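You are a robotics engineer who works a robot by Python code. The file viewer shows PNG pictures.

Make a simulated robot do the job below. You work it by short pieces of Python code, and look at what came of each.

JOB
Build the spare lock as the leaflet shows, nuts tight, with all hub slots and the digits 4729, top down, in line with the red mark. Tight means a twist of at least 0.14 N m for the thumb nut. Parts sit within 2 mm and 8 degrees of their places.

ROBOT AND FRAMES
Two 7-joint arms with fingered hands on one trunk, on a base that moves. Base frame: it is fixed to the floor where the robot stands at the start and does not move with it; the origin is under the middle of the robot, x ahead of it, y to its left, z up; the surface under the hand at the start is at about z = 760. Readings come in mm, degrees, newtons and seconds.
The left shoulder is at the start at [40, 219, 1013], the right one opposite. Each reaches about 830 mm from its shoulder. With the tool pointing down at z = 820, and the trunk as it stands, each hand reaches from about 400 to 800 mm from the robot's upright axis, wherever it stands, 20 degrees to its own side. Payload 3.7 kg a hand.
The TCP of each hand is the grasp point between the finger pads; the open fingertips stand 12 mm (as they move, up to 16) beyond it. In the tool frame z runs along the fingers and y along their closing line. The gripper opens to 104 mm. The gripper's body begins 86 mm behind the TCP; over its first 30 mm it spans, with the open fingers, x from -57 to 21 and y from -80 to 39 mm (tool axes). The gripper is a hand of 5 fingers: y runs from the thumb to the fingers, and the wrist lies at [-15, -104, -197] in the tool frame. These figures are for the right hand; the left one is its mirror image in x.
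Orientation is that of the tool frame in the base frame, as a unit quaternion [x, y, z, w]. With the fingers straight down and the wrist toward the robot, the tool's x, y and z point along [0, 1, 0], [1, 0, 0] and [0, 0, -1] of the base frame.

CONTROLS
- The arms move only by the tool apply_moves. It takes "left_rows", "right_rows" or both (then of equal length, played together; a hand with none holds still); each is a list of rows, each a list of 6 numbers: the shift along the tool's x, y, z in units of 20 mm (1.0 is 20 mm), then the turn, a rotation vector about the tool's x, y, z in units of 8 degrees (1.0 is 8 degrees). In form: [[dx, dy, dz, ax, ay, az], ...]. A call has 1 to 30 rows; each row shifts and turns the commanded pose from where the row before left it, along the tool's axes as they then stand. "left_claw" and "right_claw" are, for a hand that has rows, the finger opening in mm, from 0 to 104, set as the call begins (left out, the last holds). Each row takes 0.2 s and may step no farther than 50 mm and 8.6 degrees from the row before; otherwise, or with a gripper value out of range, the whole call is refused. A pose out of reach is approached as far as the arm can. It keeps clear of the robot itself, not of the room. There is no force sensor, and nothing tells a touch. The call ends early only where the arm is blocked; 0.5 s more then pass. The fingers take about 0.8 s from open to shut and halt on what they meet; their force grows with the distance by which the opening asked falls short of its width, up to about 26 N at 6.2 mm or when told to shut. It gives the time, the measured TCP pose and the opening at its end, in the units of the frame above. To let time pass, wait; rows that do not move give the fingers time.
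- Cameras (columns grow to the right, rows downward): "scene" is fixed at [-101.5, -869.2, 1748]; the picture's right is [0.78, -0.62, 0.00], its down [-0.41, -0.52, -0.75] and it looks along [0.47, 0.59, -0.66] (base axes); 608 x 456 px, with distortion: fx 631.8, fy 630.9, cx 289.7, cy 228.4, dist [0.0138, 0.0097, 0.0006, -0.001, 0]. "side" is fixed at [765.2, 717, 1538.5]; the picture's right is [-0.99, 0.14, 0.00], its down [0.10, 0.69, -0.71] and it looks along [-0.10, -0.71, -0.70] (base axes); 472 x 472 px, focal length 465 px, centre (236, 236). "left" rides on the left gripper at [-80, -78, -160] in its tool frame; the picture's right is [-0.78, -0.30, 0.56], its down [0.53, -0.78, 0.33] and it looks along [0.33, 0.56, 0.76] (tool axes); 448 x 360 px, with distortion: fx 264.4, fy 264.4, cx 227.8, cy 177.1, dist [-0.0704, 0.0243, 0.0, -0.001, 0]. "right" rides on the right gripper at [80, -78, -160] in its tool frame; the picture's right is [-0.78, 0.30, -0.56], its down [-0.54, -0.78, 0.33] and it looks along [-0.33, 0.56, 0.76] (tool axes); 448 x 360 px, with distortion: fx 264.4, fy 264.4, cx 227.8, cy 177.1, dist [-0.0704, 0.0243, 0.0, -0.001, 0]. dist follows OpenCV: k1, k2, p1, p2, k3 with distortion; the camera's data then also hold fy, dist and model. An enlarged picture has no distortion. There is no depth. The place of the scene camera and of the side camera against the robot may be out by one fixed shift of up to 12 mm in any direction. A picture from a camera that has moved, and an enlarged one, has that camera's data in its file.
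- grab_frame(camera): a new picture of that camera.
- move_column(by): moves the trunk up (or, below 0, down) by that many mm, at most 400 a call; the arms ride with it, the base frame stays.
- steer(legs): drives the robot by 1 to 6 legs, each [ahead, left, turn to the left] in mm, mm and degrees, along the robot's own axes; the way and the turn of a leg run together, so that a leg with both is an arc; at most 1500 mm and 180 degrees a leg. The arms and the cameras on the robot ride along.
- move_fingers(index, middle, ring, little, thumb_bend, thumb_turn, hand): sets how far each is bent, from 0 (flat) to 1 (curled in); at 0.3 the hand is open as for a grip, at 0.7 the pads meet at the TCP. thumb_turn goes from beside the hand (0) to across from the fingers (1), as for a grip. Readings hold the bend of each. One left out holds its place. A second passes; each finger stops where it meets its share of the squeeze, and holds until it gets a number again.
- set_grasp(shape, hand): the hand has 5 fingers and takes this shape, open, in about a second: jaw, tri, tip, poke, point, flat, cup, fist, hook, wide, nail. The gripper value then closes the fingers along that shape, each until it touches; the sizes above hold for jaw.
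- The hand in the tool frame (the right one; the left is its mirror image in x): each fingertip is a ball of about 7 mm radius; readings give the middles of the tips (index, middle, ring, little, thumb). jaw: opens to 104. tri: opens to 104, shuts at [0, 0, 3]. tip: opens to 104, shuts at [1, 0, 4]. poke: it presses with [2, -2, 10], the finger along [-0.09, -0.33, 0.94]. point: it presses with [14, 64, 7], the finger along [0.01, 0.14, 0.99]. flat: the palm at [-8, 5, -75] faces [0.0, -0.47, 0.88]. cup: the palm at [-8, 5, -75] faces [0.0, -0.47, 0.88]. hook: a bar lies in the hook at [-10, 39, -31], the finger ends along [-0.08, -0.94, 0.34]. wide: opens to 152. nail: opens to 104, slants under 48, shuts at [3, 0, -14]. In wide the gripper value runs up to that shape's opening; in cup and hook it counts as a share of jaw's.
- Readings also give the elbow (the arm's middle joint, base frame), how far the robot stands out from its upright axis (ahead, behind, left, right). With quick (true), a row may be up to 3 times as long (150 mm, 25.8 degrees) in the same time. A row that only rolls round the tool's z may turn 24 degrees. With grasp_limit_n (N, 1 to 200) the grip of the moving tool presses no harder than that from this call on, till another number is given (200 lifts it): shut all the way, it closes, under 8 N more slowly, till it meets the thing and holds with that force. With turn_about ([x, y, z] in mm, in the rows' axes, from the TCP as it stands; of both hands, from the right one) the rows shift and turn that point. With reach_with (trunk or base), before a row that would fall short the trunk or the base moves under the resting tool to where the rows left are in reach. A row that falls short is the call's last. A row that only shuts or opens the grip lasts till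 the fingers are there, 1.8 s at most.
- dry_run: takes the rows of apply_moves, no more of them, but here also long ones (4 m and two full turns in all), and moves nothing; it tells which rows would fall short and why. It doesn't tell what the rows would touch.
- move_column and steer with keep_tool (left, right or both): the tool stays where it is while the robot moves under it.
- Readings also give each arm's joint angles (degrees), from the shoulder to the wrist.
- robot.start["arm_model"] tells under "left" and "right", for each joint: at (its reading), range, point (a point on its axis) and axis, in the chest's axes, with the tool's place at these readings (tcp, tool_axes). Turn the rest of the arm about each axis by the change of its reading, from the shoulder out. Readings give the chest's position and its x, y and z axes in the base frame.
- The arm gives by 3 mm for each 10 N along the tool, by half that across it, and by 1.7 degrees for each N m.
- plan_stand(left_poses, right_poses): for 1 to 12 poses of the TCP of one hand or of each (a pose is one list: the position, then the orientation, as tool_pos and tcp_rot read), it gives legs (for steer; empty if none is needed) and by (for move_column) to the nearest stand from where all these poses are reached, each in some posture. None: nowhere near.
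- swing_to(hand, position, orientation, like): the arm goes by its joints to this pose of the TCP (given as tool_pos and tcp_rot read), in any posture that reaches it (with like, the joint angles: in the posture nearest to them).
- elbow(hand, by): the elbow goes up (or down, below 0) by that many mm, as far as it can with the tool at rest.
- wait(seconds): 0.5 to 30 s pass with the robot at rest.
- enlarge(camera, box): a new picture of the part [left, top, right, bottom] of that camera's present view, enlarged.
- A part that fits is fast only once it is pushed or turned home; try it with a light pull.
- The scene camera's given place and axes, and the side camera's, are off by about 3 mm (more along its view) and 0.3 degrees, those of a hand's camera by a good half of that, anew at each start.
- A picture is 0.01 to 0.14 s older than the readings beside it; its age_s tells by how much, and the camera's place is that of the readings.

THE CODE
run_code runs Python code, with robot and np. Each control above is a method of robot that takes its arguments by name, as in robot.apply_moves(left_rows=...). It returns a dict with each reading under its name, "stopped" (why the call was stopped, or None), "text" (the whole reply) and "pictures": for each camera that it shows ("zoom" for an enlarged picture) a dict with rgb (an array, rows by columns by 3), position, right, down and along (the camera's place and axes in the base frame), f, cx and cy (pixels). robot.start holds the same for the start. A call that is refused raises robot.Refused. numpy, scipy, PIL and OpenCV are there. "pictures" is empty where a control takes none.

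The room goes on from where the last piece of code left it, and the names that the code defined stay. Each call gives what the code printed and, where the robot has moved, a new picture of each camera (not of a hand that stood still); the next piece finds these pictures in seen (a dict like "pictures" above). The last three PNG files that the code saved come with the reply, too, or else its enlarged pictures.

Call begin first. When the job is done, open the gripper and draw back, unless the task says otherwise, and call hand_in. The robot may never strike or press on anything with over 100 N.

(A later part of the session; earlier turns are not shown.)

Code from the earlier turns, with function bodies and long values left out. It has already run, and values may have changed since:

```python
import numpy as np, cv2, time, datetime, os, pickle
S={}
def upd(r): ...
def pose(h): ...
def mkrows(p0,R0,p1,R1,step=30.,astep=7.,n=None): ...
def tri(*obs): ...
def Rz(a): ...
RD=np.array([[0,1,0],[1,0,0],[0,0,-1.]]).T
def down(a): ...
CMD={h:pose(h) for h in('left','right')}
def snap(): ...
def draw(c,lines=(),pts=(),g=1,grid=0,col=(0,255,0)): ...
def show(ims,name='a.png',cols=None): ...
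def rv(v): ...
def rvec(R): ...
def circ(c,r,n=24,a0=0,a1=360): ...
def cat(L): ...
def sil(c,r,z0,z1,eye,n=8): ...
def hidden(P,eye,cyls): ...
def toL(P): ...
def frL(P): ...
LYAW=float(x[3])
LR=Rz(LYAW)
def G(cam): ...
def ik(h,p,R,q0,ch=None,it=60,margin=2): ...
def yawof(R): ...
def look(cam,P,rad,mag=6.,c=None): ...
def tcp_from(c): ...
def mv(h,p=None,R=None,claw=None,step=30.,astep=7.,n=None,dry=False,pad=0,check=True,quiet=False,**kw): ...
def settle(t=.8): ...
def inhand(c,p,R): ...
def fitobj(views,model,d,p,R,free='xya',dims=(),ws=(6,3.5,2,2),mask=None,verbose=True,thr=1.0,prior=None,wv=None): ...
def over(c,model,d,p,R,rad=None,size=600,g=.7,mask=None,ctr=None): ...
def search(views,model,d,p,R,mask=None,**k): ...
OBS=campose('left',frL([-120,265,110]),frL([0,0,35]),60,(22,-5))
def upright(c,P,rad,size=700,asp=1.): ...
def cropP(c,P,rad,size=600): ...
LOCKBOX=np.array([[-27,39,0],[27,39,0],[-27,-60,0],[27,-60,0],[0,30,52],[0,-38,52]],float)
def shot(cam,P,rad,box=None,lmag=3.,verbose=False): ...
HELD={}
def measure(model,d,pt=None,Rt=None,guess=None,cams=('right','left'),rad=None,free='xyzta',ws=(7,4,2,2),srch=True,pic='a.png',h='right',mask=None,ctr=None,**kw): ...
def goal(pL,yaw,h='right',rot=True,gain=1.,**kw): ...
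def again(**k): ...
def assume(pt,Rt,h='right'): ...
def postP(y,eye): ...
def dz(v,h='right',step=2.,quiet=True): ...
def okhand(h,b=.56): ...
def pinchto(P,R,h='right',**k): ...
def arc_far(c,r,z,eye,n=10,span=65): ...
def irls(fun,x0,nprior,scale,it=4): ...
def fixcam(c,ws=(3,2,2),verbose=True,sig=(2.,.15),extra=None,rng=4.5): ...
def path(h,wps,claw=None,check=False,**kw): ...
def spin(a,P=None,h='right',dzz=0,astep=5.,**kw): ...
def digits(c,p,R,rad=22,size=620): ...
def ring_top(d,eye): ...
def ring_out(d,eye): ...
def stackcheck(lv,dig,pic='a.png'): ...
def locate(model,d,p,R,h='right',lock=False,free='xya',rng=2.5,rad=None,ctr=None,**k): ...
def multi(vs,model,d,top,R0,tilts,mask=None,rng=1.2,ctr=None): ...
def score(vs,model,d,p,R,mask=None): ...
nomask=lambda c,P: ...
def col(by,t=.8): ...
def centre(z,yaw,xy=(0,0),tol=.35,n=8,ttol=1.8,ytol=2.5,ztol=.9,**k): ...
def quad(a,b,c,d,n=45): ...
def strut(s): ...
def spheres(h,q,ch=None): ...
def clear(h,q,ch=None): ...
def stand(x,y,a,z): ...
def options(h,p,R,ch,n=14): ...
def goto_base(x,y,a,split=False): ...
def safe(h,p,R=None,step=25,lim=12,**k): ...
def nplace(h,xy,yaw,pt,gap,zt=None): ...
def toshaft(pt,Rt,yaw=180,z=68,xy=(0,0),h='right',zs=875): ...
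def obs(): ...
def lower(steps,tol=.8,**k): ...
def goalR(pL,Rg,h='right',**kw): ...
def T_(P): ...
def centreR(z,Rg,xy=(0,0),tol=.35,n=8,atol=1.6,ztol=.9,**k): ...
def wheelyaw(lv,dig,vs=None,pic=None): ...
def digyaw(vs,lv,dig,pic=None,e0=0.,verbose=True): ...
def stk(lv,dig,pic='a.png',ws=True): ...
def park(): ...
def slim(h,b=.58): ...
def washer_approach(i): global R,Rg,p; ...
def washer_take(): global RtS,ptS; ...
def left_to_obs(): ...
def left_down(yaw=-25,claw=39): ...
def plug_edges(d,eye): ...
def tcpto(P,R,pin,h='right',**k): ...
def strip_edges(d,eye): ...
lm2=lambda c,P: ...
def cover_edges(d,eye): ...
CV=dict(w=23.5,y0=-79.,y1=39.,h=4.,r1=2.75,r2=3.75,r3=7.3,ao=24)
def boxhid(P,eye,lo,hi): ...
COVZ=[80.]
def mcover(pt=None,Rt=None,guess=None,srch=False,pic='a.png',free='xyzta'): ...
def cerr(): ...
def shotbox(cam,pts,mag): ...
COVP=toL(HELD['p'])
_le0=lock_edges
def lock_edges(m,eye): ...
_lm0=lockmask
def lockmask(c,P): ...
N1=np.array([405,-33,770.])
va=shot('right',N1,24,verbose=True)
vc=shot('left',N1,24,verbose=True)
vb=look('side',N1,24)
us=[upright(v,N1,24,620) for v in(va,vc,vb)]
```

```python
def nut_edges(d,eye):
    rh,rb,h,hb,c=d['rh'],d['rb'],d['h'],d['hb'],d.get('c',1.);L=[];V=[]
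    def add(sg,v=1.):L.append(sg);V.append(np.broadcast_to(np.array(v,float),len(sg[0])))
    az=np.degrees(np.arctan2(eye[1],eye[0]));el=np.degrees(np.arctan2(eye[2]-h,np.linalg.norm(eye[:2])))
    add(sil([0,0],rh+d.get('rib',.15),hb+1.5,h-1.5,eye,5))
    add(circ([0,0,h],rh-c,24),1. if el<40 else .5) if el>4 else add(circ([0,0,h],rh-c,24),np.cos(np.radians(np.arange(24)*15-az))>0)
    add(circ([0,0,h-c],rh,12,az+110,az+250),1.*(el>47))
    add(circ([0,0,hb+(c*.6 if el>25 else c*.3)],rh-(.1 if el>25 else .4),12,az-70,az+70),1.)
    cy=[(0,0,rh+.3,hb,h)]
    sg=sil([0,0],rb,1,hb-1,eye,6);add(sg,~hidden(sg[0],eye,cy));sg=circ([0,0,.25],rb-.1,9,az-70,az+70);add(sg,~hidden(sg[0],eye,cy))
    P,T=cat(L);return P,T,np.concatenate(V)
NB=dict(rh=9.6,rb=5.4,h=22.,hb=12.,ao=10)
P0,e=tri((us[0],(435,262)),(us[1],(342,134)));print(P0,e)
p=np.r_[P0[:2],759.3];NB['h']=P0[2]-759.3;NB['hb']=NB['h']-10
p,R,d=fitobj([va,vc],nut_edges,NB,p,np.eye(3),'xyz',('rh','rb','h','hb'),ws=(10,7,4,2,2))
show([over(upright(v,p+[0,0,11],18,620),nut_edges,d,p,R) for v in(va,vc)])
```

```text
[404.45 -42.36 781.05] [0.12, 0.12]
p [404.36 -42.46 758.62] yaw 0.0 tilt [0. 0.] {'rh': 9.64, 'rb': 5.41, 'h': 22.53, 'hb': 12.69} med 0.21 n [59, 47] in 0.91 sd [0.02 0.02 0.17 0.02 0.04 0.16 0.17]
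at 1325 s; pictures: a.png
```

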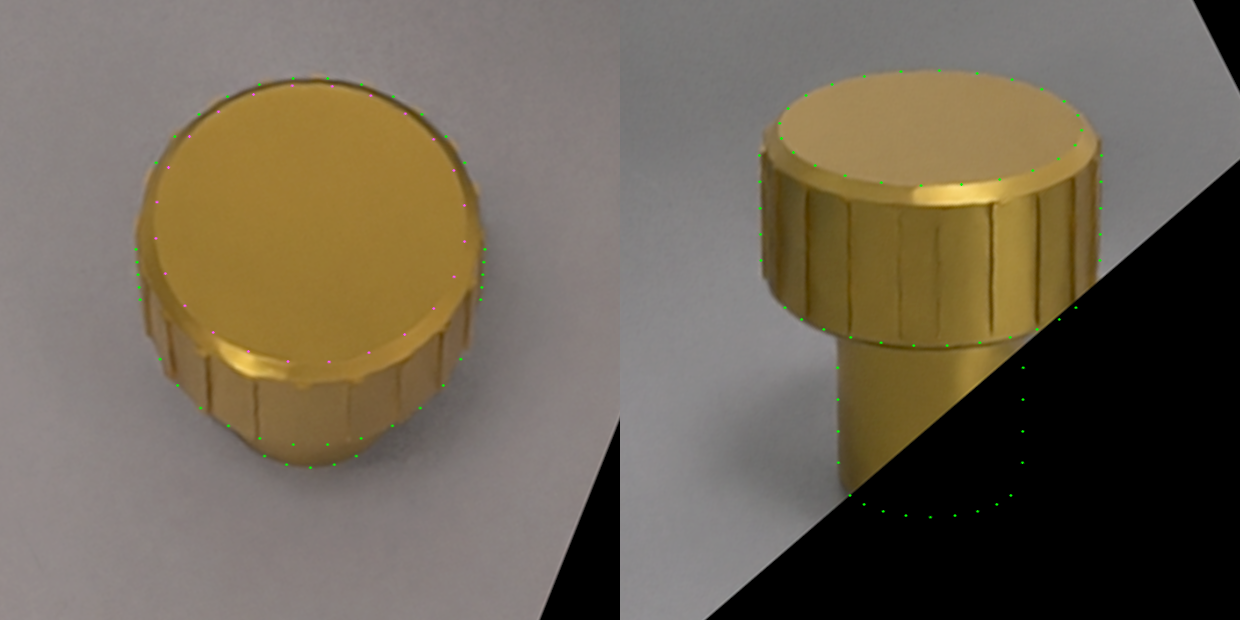

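```python
NB.update(rh=9.64,rb=5.41,h=22.3,hb=12.45);pN=np.r_[p[:2],758.9]
HELD['tp'],HELD['tR']=tcp_from(va)
mv('right',claw=27,grasp_limit_n=200,quiet=True);settle(1);print(S['right_width'],S['right_fingertips'])
Rg=down(10);TP=np.array([0,0,3.8])
tcpto(pN+[0,0,70],Rg,TP,step=15,quiet=True);tcpto(pN+[0,0,35],Rg,TP,step=8);settle()
def locnut(p,d,h='right',zp=None,pic='a.png'):
    c=look(h,p+[0,0,d['h']/2],d['rh']+8);p,R=search([c],nut_edges,d,p,np.eye(3),rng=3,yaws=[0]);z0=p[2] if zp is None else zp
    p,R,_=fitobj([c],nut_edges,d,p,R,'xyz',prior=lambda pp,RR:np.array([(pp[2]-z0)*.7]));tp,tR=tcp_from(c);HELD.update(p=p,R=R,tp=tp,tR=tR,vs=[c])
    print('head centre in tool',tR.T@(p+[0,0,(d['h']+d['hb'])/2]-tp))
    if pic:show(over(upright(c,p+[0,0,d['h']/2],d['rh']+14,620),nut_edges,d,p,R),pic)
    return p
pN=locnut(pN,NB,zp=760,pic=None)
tcpto(pN+[0,0,17.4],Rg,TP,step=4);settle();pN=locnut(pN,NB,zp=760);print(S['right_fingertips'])
```

```text
25.0 [[8.2, 21.1, 4.2], [-9.3, 21.0, 3.6], [-25.1, -7.0, -54.1], [-35.3, -7.8, -61.0], [0.1, -20.3, 2.9]]
right at [404.1 -41.3 797.5] err [-0.93 -0.69 -0.3 ] ang [0.   0.   0.23] w 25.0 q [ 110   28 -115  130   54  -71  103]
p [403.57 -41.67 759.89] yaw 0.0 tilt [0. 0.] {} med 0.29 n [51] in 0.80 sd [0.17 0.11 0.33]
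head centre in tool [-0.54  0.23 21.43]
right at [405.8 -42.2 779.6] err [ 0.41 -1.12 -0.59] ang [0.   0.   0.23] w 25.0 q [ 107   27 -117  129   50  -70  105]
p [404.84 -41.28 759.52] yaw 0.0 tilt [0. 0.] {} med 0.34 n [63] in 0.79 sd [0.14 0.1  0.25]
head centre in tool [ 0.48 -1.33  2.93]
[[8.2, 21.1, 4.2], [-9.3, 21.0, 3.6], [-25.1, -7.0, -54.1], [-35.3, -7.8, -61.0], [0.1, -20.3, 2.9]]
at 1333 s; pictures: scene, right, side, a.png
```

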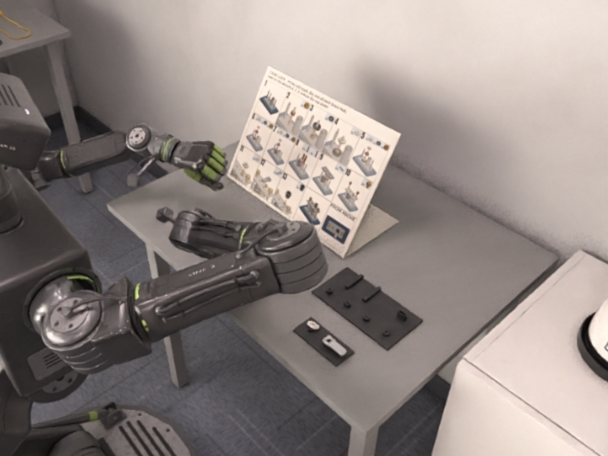

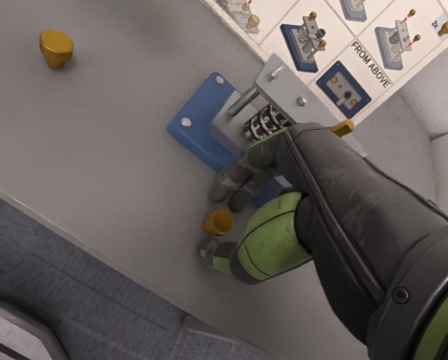

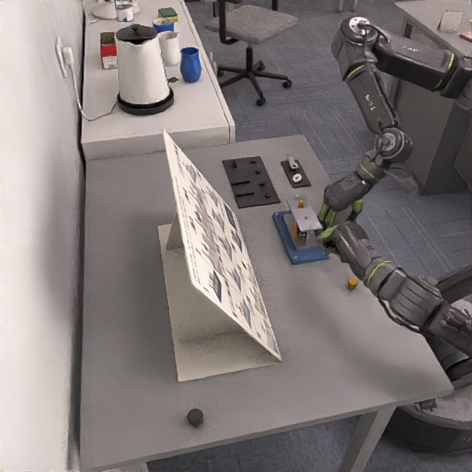

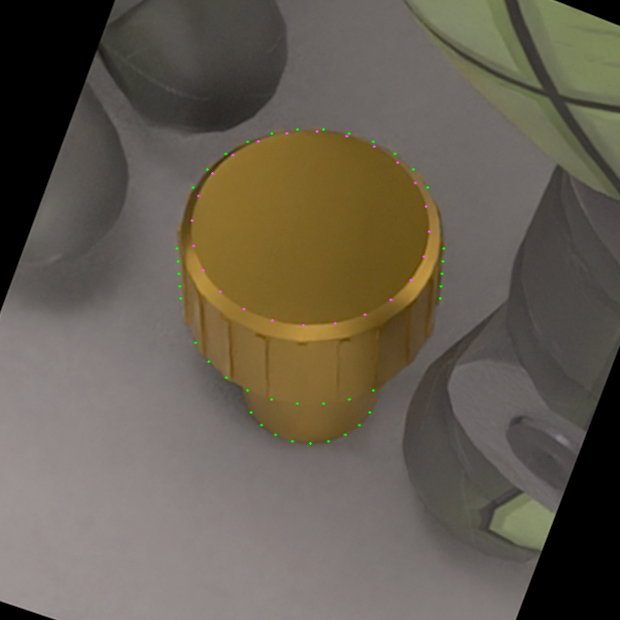

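```python
mv('right',CMD['right'][0]+Rg@[.6,-1.8,-.4],quiet=True);settle(.6)
mv('right',claw=0,grasp_limit_n=10,quiet=True);settle(1.4);print(S['right_width'],S['right_fingertips'])
dz(14,step=4);settle();print(S['right_width'],S['right_fingertips'])
def heldnut(d,pt,h='right',pic='a.png'):
    tp,tR=pose(h);p=tp+tR@pt;c=look(h,p+[0,0,d['h']/2],d['rh']+8);tp,tR=tcp_from(c);p=tp+tR@pt;out=[]
    for t in([0,0,0],[5,0,0],[-5,0,0],[0,5,0],[0,-5,0]):
        R0=rv(t);hc=np.array([0,0,d['h']-4]);p1,R1=search([c],nut_edges,d,p+hc-R0@hc,R0,rng=2,yaws=[0]);p1,R1,_=fitobj([c],nut_edges,d,p1,R1,'xyzt',verbose=False,prior=lambda pp,RR:np.array([(pp[2]-p[2])*.5]));out.append((score([c],nut_edges,d,p1,R1),p1,R1))
    out.sort(key=lambda o:-o[0]);print([round(o[0],2) for o in out]);_,p,R=out[0];r=inhand(c,p,R)
    if pic:show(over(upright(c,p+[0,0,d['h']/2],d['rh']+14,620),nut_edges,d,p,R),pic)
    return r
ptN,RtN=heldnut(NB,np.array([0,.8,21.]))
```

```text
12.0 [[9.3, 11.0, 4.5], [-9.2, 13.8, 3.6], [-25.7, -5.6, -66.0], [-36.9, -5.1, -69.9], [-0.3, -13.0, 3.5]]
12.2 [[9.3, 11.0, 4.5], [-9.2, 13.8, 3.6], [-25.7, -5.6, -66.0], [-36.9, -5.1, -69.9], [-0.3, -13.0, 3.5]]
[np.float64(0.72), np.float64(0.72), np.float64(0.66), np.float64(0.65), np.float64(0.64)]
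in tool: origin [-1.38  1.29 20.6 ] axis tilt [-0.93 -0.9 ] yaw vs tool 349.9
at 1339 s; pictures: scene, right, side, a.png
```

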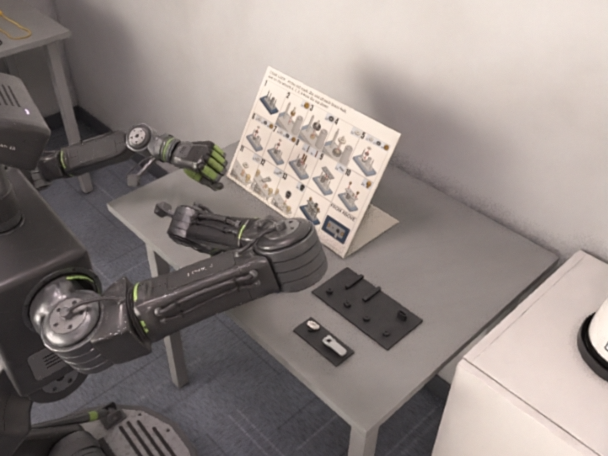

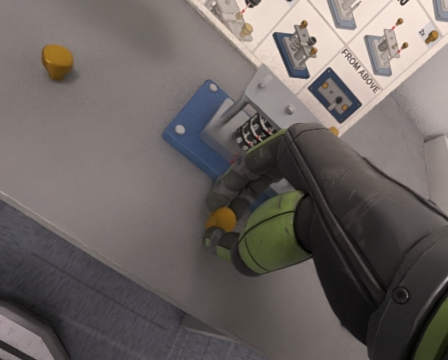

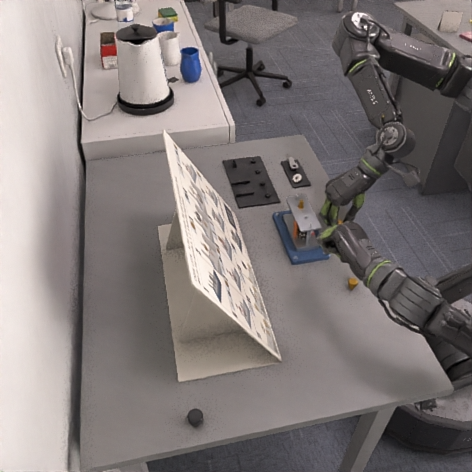

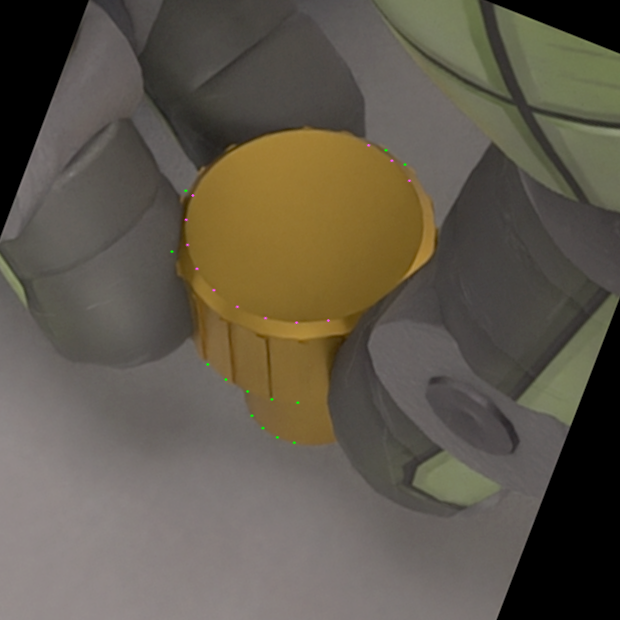

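```python
mv('right',CMD['right'][0]*[1,1,0]+[0,0,890],step=15,quiet=True)
mv('right',frL([0,30,100]),down(LYAW+40),step=20)
def turnrows(P,a,step=7.5,dzz=0,h='right'):
    cp,cR=CMD[h];n=max(1,int(np.ceil(abs(a)/step)));rows=[];p0,R0=cp,cR
    for i in range(1,n+1):
        p1=P+Rz(a*i/n)@(cp-P)+[0,0,dzz*i/n];R1=Rz(a*i/n)@cR;rows+=mkrows(p0,R0,p1,R1,n=1);p0,R0=p1,R1
    return rows,(p0,R0)
for a in(150,-170):
    print(robot.dry_run(right_rows=turnrows(CMD['right'][0],a,10)[0])['text'][:420])
for Y in(30,-70):
  for sg in(1,-1):
    q=np.array(S['right_joint angles'])
    for ps in range(40,40+sg*170,sg*20):
        q,e=ik('right',frL([0,Y,76]),down(LYAW+ps),q)
        if e>1:break
        print(Y,ps,q.round(),clear('right',q)[:2])
```

```text
right at [492.    2.8 882.9] err [-0.71  0.06 -0.53] ang [ 0.21 -0.09 -0.08] w 12.1 q [ 111   29 -105  104   85  -49   37]
right hand would fall short: row 14, 15 (row 14: joint 5, 6 at its end (1 is at the shoulder); short by 1.0 mm and 3.0 degrees; the last pose is in reach with the trunk moved by 50.0 mm; with reach_with the robot looks for a place from which the rows are in reach)
right fingertips at the last pose, as now bent (base frame): [[484.0, -9.0, 880.0], [477.0, 7.0, 879.0], [491.0, 27.0, 949.0], [488.0, 39.0, 953.0], [505.0
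every row is in reach
right fingertips at the last pose, as now bent (base frame): [[493.0, -12.0, 880.0], [477.0, -4.0, 879.0], [475.0, 21.0, 949.0], [465.0, 28.0, 953.0], [500.0, 13.0, 880.0]]
30 40 [ 109.   29. -107.  104.   82.  -47.   38.] (137, 'curl')
30 60 [ 104.   30. -102.   97.  100.  -46.    2.] (135, 'curl')
30 80 [ 98.  29. -95.  88. 115. -56. -30.] (138, 'curl')
30 100 [ 94.  24. -90.  77. 123. -69. -55.] (145, 'curl')
30 120 [ 93.  16. -88.  64. 127. -84. -76.] (140, 'thumb')
30 140 [ 93.   8. -88.  51. 127. -99. -96.] (128, 'thumb')
30 160 [  93.   -1.  -89.   39.  124. -112. -116.] (121, 'thumb')
30 40 [ 109.   29. -107.  104.   82.  -47.   38.] (137, 'curl')
30 20 [ 112.   25. -109.  107.   71.  -57.   68.] (135, 'index')
30 0 [ 113.   19. -110.  107.   70.  -69.   91.] (131, 'index')
30 -20 [ 114.   12. -110.  102.   74.  -81.  108.] (132, 'index')
30 -40 [ 113.    6. -110.   94.   80.  -91.  122.] (139, 'index')
30 -60 [ 111.    0. -109.   84.   88. -100.  135.] (149, 'index')
30 -80 [ 109.   -5. -110.   73.   95. -108.  147.] (157, 'index')
30 -100 [ 107.   -9. -112.   60.  104. -113.  158.] (144, 'cam')
30 -120 [ 109.  -15. -125.   47.  124. -113.  166.] (130, 'cam')
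-70 40 [ 109.   45. -108.  108.   89.  -47.   22.] (137, 'curl')
-70 60 [ 104.   45. -103.  100.  108.  -49.  -14.] (135, 'curl')
-70 80 [ 99.  42. -96.  90. 121. -60. -42.] (137, 'curl')
-70 100 [ 96.  36. -93.  79. 128. -74. -65.] (145, 'curl')
-70 120 [ 94.  29. -91.  68. 130. -89. -84.] (140, 'thumb')
-70 140 [  94.   21.  -91.   58.  129. -102. -102.] (128, 'thumb')
-70 160 [  95.   14.  -93.   50.  126. -113. -121.] (121, 'thumb')
-70 180 [ 104.    6. -118.   47.  139. -113. -146.] (118, 'thumb')
-70 200 [ 109.    1. -129.   49.  139. -113. -167.] (121, 'thumb')
-70 40 [ 109.   45. -108.  108.   89.  -47.   22.] (137, 'curl')
-70 20 [ 113.   42. -111.  113.   73.  -54.   55.] (135, 'index')
-70 0 [ 114.   37. -112.  114.   67.  -66.   81.] (131, 'index')
-70 -20 [ 114.   30. -112.  112.   69.  -79.  101.] (132, 'index')
-70 -40 [ 113.   23. -111.  106.   74.  -90.  118.] (138, 'index')
-70 -60 [ 112.   17. -110.   98.   82.  -99.  132.] (149, 'index')
-70 -80 [ 110.   13. -110.   88.   90. -107.  145.] (157, 'index')
-70 -100 [ 107.    9. -110.   77.   98. -113.  158.] (144, 'cam')
-70 -120 [ 109.    5. -116.   66.  111. -113.  169.] (130, 'cam')
at 1342 s; pictures: scene, right, side
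```

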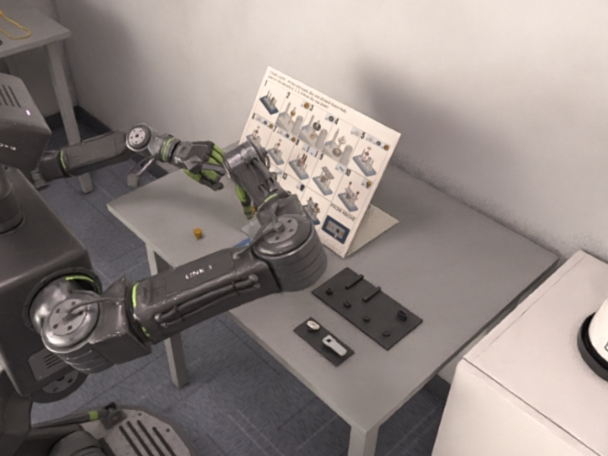

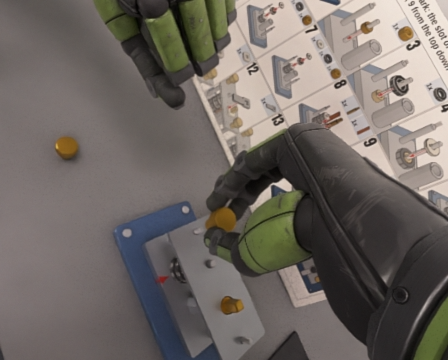

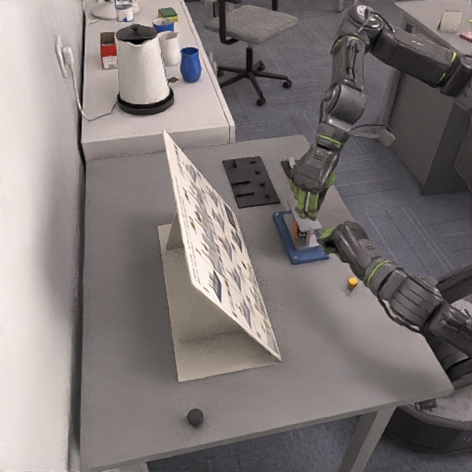

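```python
OBS2=(OBS[0]+[-15,55,0],OBS[1]);mv('left',*OBS2,step=15)
Rg=down(LYAW+50);RtN=Rg.T@np.eye(3);mv('right',frL([0,30,69])-Rg@ptN,Rg,step=6);settle(1)
KN=dict(rad=17,ctr=[0,0,9],free='xyzt')
p,R=measure(nut_edges,NB,ptN,RtN,**KN)
```

```text
left at [492.3 163.  883. ] err [-1.86 -0.32  0.98] ang [0.05 0.08 0.23] w 0.0 q [ 28  55 -23 109 122 -41 -81]
right at [490.6   1.4 872. ] err [-0.24 -1.11 -1.03] ang [ 0.11 -0.04  0.07] w 12.1 q [ 108   30 -103  102   92  -47   20]
LOCK pos [-1.74 29.98 68.35] yaw 359.9 tilt [1.06 0.54] | tool [-1.12  1.07 20.45] | tcp-cmd [-1.42 -0.2  -0.81]
at 1345 s; pictures: scene, right, left, side, a.png
```

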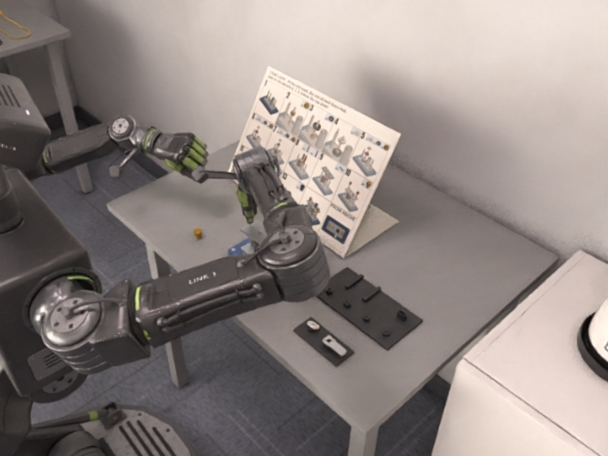

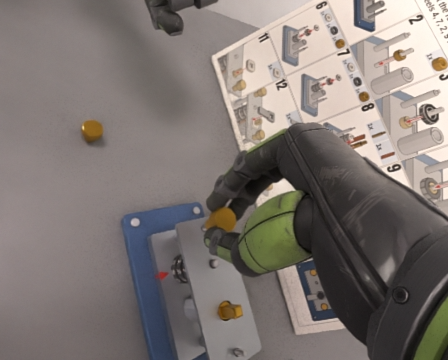

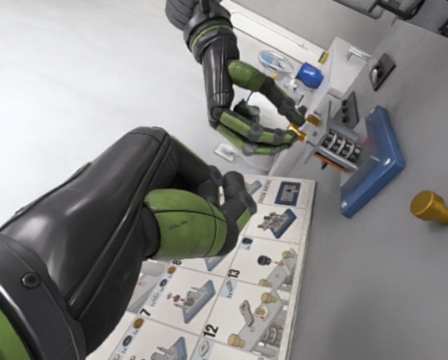

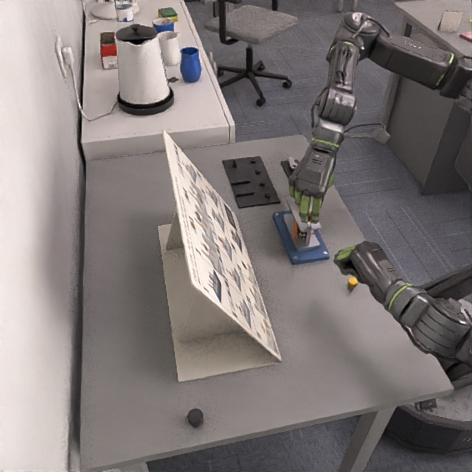

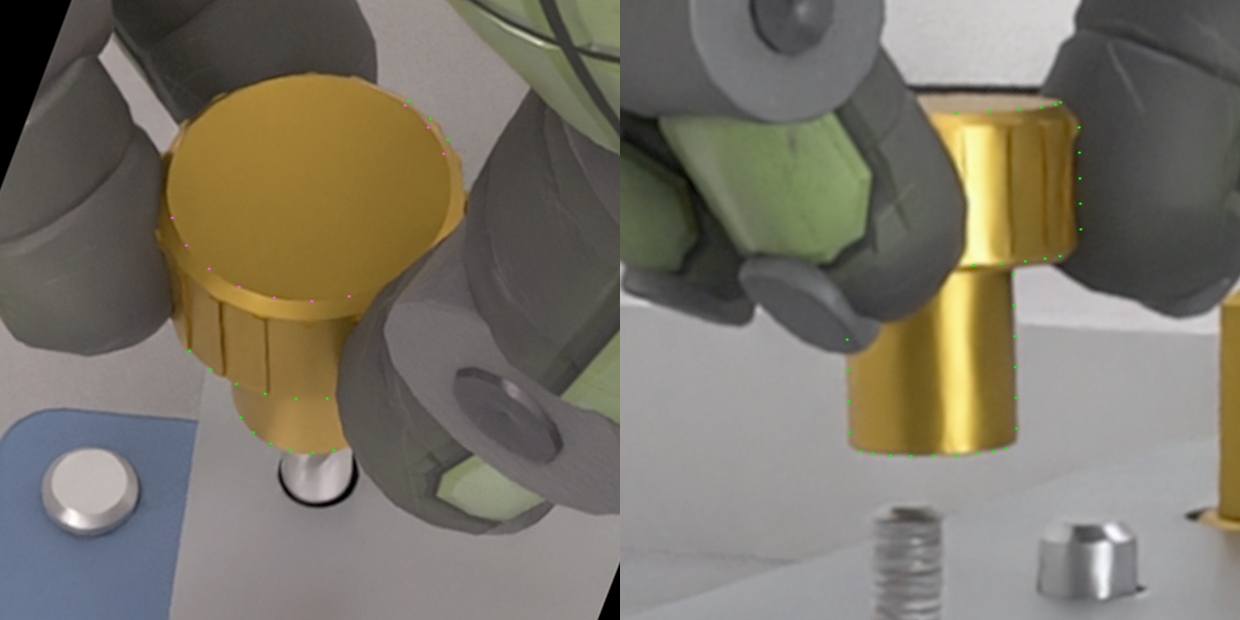

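```python
ok=centre(65.3,0,xy=(0,30),tol=.35,ttol=1.5,ytol=20,pic=None,**KN);print(ok)
if ok:print(lower([2,1.5,1.5],tol=.7,**KN))
```

```text
LOCK pos [ 0.58 30.   66.59] yaw 359.9 tilt [1.01 0.65] | tool [-1.12  1.08 20.5 ] | tcp-cmd [-0.84 -0.15  0.54]
LOCK pos [-0.12 29.73 65.02] yaw 359.8 tilt [ 0.1  -0.04] | tool [-0.86  0.8  20.25] | tcp-cmd [-0.77 -0.37  0.  ]
True
col -2 chest [4.0, 3.0, 1019.9]
LOCK pos [ 0.3  29.37 62.49] yaw 359.9 tilt [0.78 1.24] | tool [-1.39  0.57 20.61] | tcp-cmd [-0.63 -0.21 -0.15]
col -1.5 chest [5.2, 2.2, 1016.8]
LOCK pos [ 0.64 29.54 61.36] yaw 359.9 tilt [1.09 0.79] | tool [-1.63  0.57 20.61] | tcp-cmd [-0.49  0.14  0.21]
col -1.5 chest [4.1, 2.5, 1013.4]
LOCK pos [ 0.49 29.49 59.99] yaw 359.8 tilt [1.15 0.3 ] | tool [-1.5   0.69 20.58] | tcp-cmd [-0.6  -0.11  0.31]
True
at 1353 s; pictures: scene, right, left, side, a.png
```

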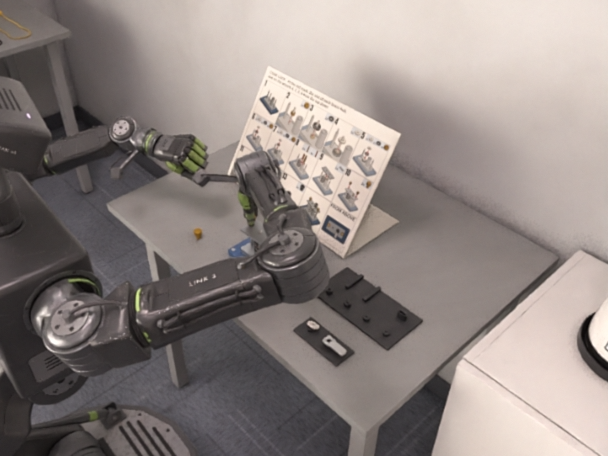

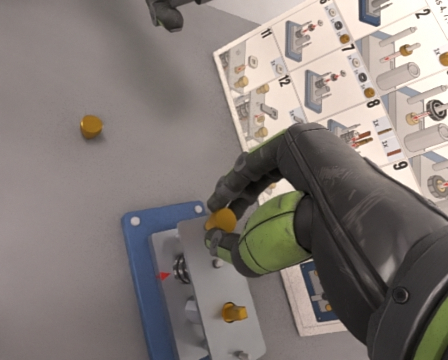

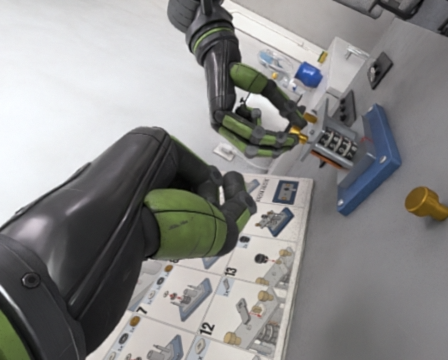

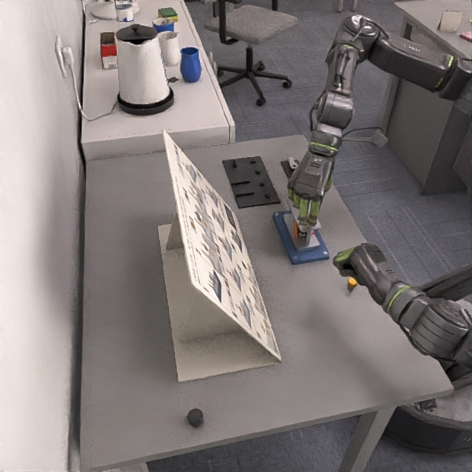

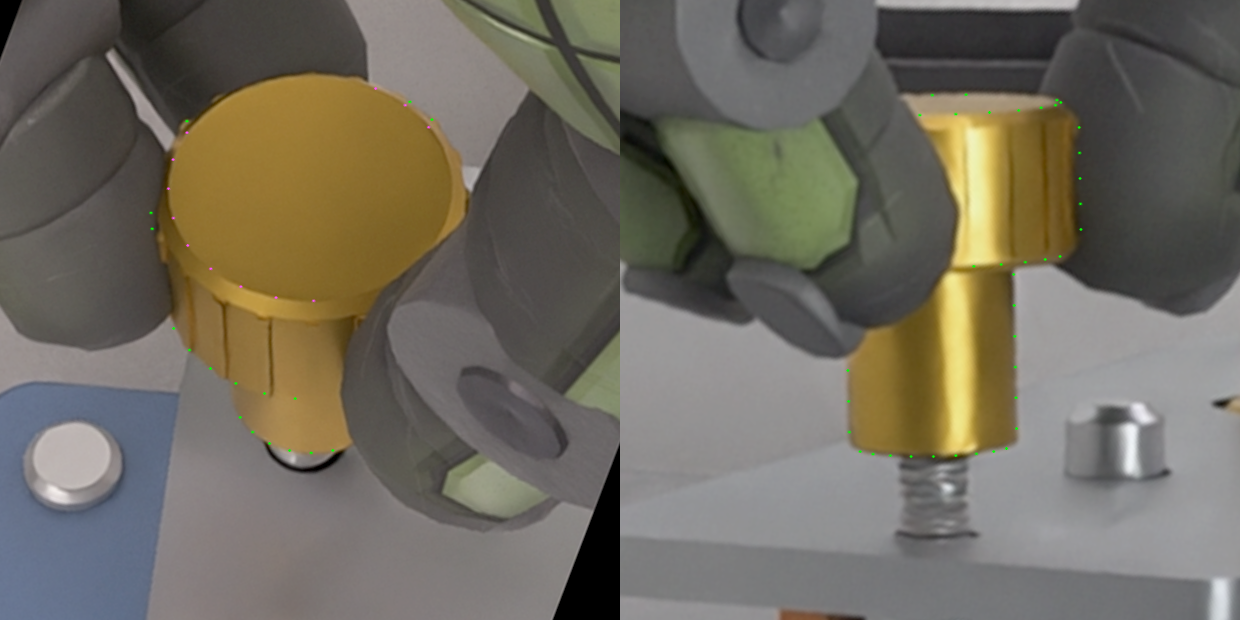

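```python
for i in range(4):
    z0=toL(HELD['p'])[2];col(-1.3);again(srch=False,**KN)
    if z0-toL(HELD['p'])[2]<.55:print('stopped');break
print(S['right_fingertips'])
```

```text
col -1.3 chest [4.1, 2.7, 1013.4]
LOCK pos [ 0.15 30.05 57.48] yaw 359.9 tilt [-0.31 -0.27] | tool [-1.44  1.02 20.63] | tcp-cmd [-1.12  0.1  -0.85]
col -1.3 chest [3.9, 2.5, 1013.4]
LOCK pos [ 0.21 30.07 57.44] yaw 359.9 tilt [-0.39 -0.31] | tool [-1.51  0.98 20.53] | tcp-cmd [-1.11  0.22  0.31]
stopped
[[8.6, 10.8, 4.4], [-8.6, 12.8, 3.0], [-25.7, -5.6, -66.0], [-36.9, -5.1, -69.9], [0.1, -12.9, 2.7]]
at 1356 s; pictures: scene, side, a.png
```

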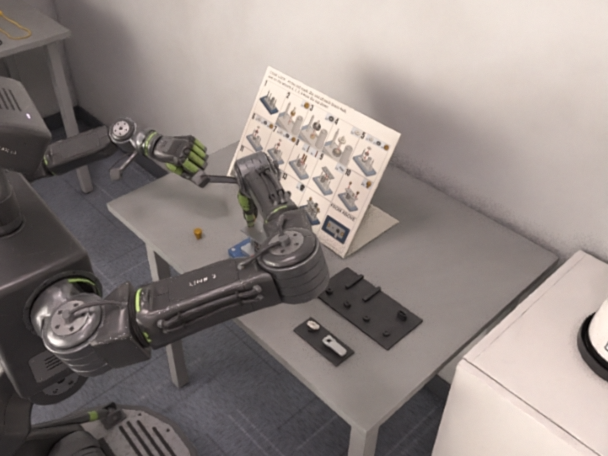

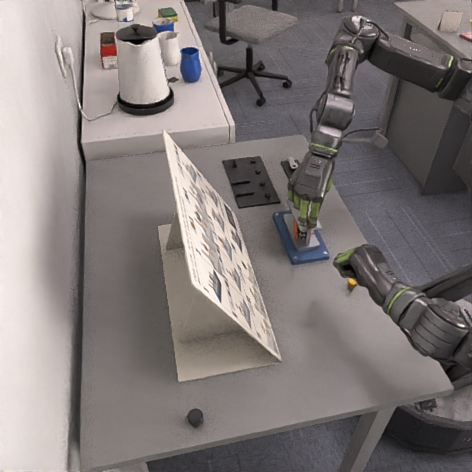

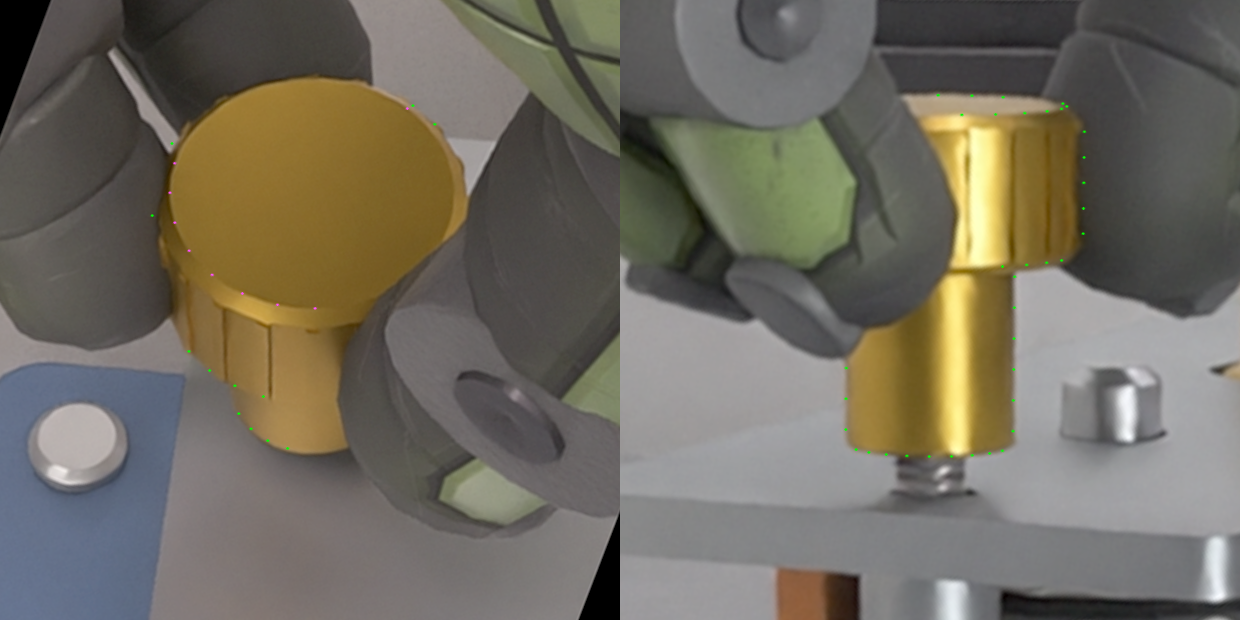

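```python
def psi(h='right'):return (yawof(CMD[h][1]@RD.T)-LYAW+150)%360-150
print(psi());spin(-130,frL([0,30,70]),dzz=-.3,astep=6.5);settle();print(psi(),S['right_fingertips'],S['right_joint angles'])
p,R=measure(nut_edges,NB,guess=(frL([0,30,57.2]),np.eye(3)),srch=False,rad=17,ctr=[0,0,9],free='xyz')
```

```text
50.0
-80.0 [[9.7, 10.2, 4.2], [-8.6, 12.8, 3.0], [-25.7, -5.6, -66.0], [-36.9, -5.1, -69.9], [-0.2, -14.2, 2.7]] [106.1, -3.8, -103.2, 71.6, 89.9, -113.4, 146.0]
LOCK pos [-0.08 30.21 57.29] yaw 355.8 tilt [0. 0.] | tool [-1.24  0.19 20.92] | tcp-cmd [-1.23 -0.22  0.85]
at 1361 s; pictures: scene, right, side, a.png
```

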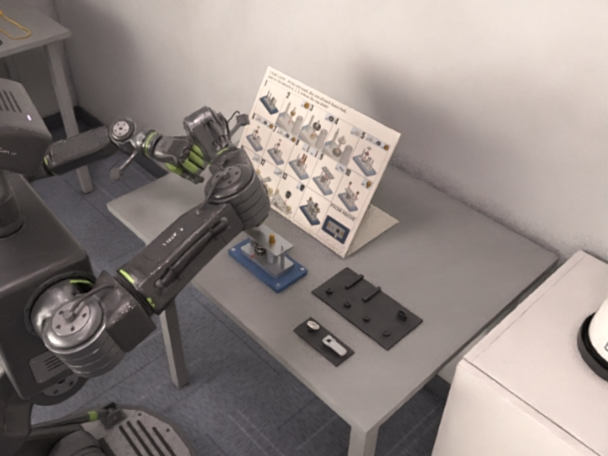

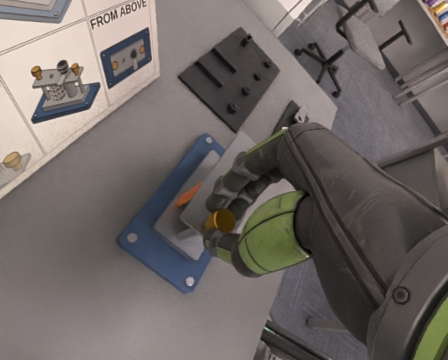

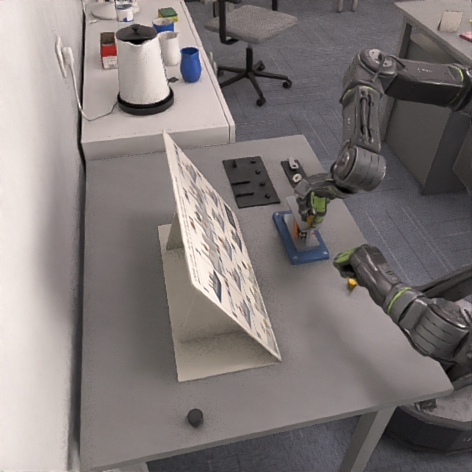

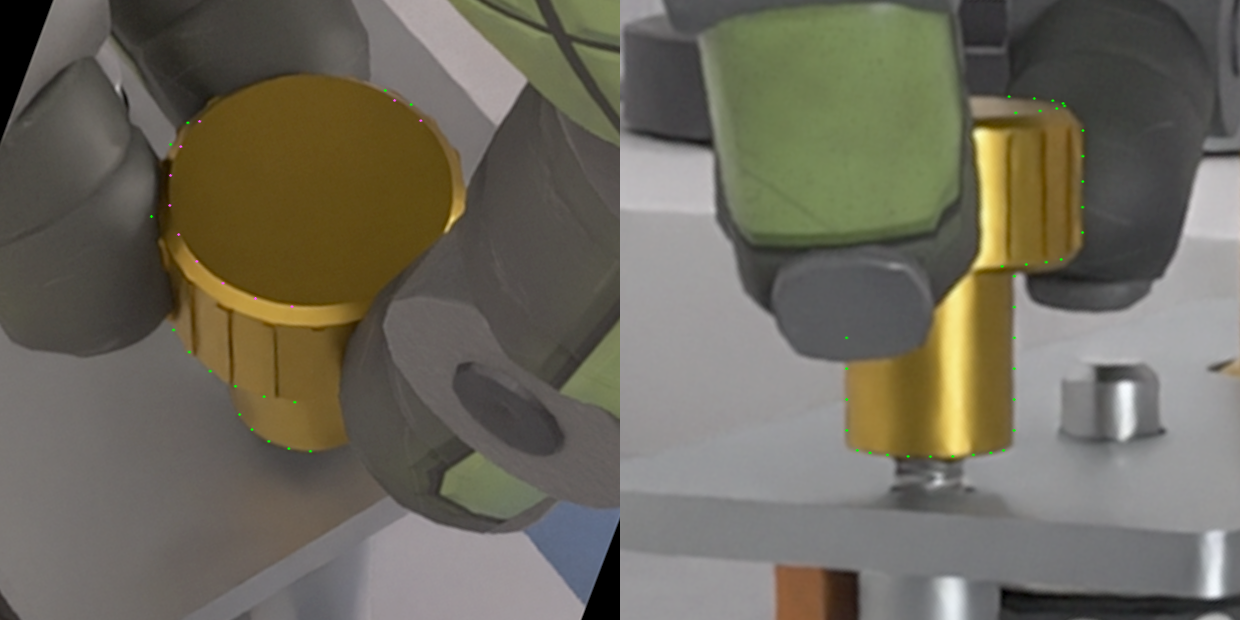

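```python
AX=dict(xy=(0,30),d=NB,off=np.array([-1.1,-.1,.2]),pin=np.array([-.7,.7,20.8]),z=57.25,open=25)
def nutpose(ps,z=None):
    R=down(LYAW+ps);return frL([*AX['xy'],AX['z'] if z is None else z])-R@AX['pin']-AX['off'],R
def arc(a,b,z0=None,z1=None,step=7.5,claw=None,**kw):
    n=max(1,int(np.ceil(abs(b-a)/step)));z0=AX['z'] if z0 is None else z0;z1=z0 if z1 is None else z1
    wps=[nutpose(a+(b-a)*i/n,z0+(z1-z0)*i/n) for i in range(1,n+1)];p0,R0=CMD['right'];rows=[]
    for p1,R1 in wps:rows+=mkrows(p0,R0,p1,R1,n=1);p0,R0=p1,R1
    for i in range(0,len(rows),30):
        r=upd(robot.apply_moves(right_rows=rows[i:i+30],**kw))
        if r['stopped'] or 'out of reach' in r['text']:
            print(r['text'][-600:]);CMD['right']=pose('right');raise RuntimeError('arc stopped')
    CMD['right']=(p0,R0)
def nutz(pic=None):
    d=AX['d'];g=frL([*AX['xy'],AX['z']]);c=shot('left',g+[0,0,9],d['rh']+7)
    p,R,_=fitobj([c],nut_edges,d,g,np.eye(3),'xyz',ws=(8,4,2,2),mask=lockmask,verbose=False,prior=lambda pp,RR:(pp-g)[:2]*3)
    if pic:show(over(upright(c,g+[0,0,9],d['rh']+9,620),nut_edges,d,p,R,mask=lockmask),pic)
    AX['z']=toL(p)[2];return AX['z']
def ribs():
    """phase of the ribs against the tool, in degrees, from the right camera"""
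    d=AX['d'];tp,tR=pose('right');g=tp+tR@AX['pin'];c=look('right',g+[0,0,d['h']-4],d['rh']+4);return c
def stroke(a,b,lim,pitch=.8):
    mv('right',claw=AX['open'],grasp_limit_n=200,quiet=True);settle(.6)
    arc(psi(),a,step=8);mv('right',claw=0,grasp_limit_n=lim,quiet=True);settle(1.);c0=ribs();f0=np.array(S['right_fingertips'])[[0,1,4]]
    z0=AX['z'];arc(a,b,z0,z0-pitch*(a-b)/360,step=7);settle(.6);c1=ribs();f1=np.array(S['right_fingertips'])[[0,1,4]]
    pm,Rm=pose('right');z=nutz();print('z %.2f -> %.2f'%(z0,z),'w',S['right_width'],'tip shift',(f1-f0).round(1).tolist(),'yaw err %.2f'%rvec(Rm@CMD['right'][1].T)[2],'pos err',pm-CMD['right'][0])
    return c0,c1
def nutpic(cs,name='a.png'):
    o=[]
    for c in cs:
        tp,tR=tcp_from(c);o.append(upright(c,tp+tR@AX['pin']+[0,0,AX['d']['h']-6],AX['d']['rh']+6,420)['rgb'])
    show(o,name,cols=min(4,len(o)))
cs=[]
for i in range(3):cs+=stroke(140,-78,12)
nutpic(cs)
```

```text
z 57.25 -> 56.66 w 9.0 tip shift [[-0.6, 0.4, 0.8], [0.0, 0.0, 0.0], [0.1, 0.2, -0.1]] yaw err 0.37 pos err [-0.38  0.39  0.3 ]
z 56.66 -> 56.17 w 10.7 tip shift [[0.0, 0.0, 0.0], [1.4, 0.3, -1.0], [0.5, -0.3, 0.8]] yaw err 0.73 pos err [-0.48 -0.81  0.49]
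z 56.17 -> 55.77 w 9.9 tip shift [[0.0, 0.0, 0.0], [-1.1, 1.7, -0.2], [0.0, 1.5, 0.6]] yaw err 0.61 pos err [0.52 0.89 0.78]
at 1415 s; pictures: scene, side, a.png
```

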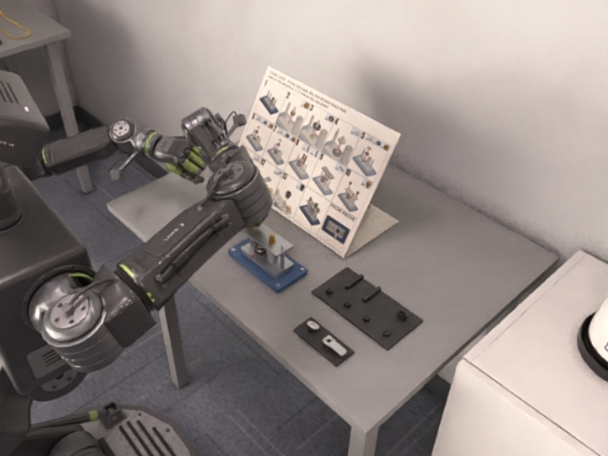

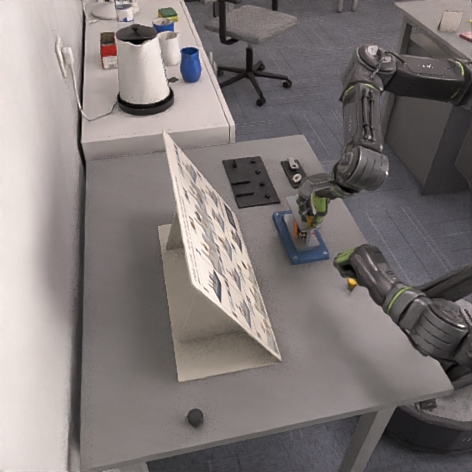

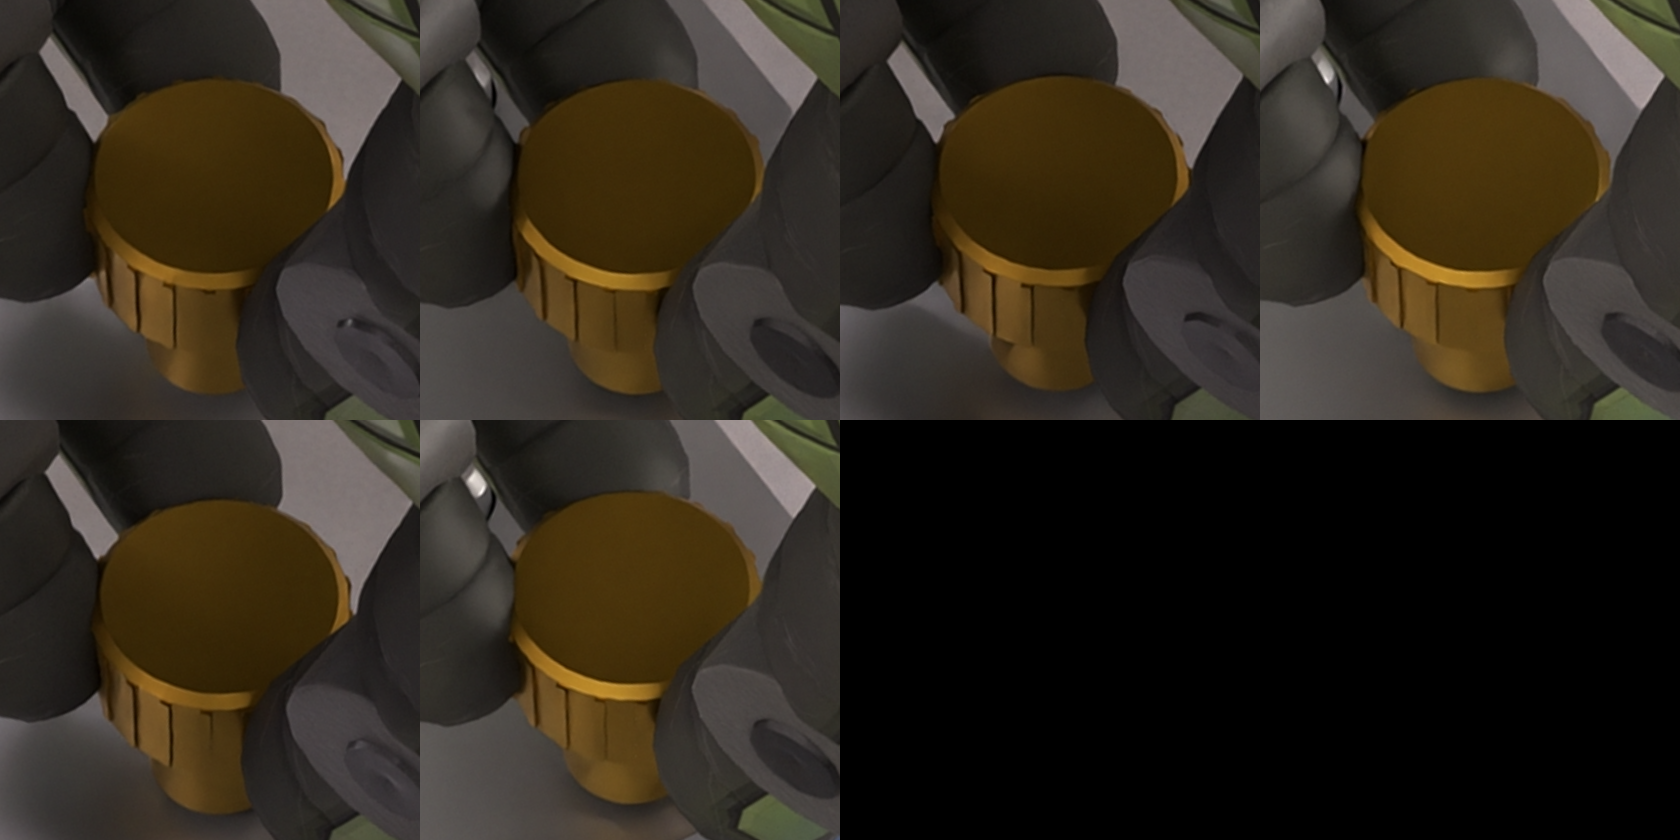

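```python
cs=[]
for i in range(2):cs+=stroke(140,-78,12)
nutpic(cs,'b.png');nutz('a.png')
```

```text
z 55.77 -> 55.31 w 11.1 tip shift [[0.0, 0.0, 0.0], [-1.8, -0.4, -1.1], [-0.5, 2.1, -0.8]] yaw err 0.84 pos err [-0.28 -0.41  1.49]
z 55.31 -> 54.78 w 11.3 tip shift [[1.9, -0.6, 0.5], [-0.1, 0.4, 0.0], [-0.3, 1.2, 0.7]] yaw err 1.07 pos err [ 0.52 -0.41  2.64]
at 1451 s; pictures: scene, side, b.png, a.png
```

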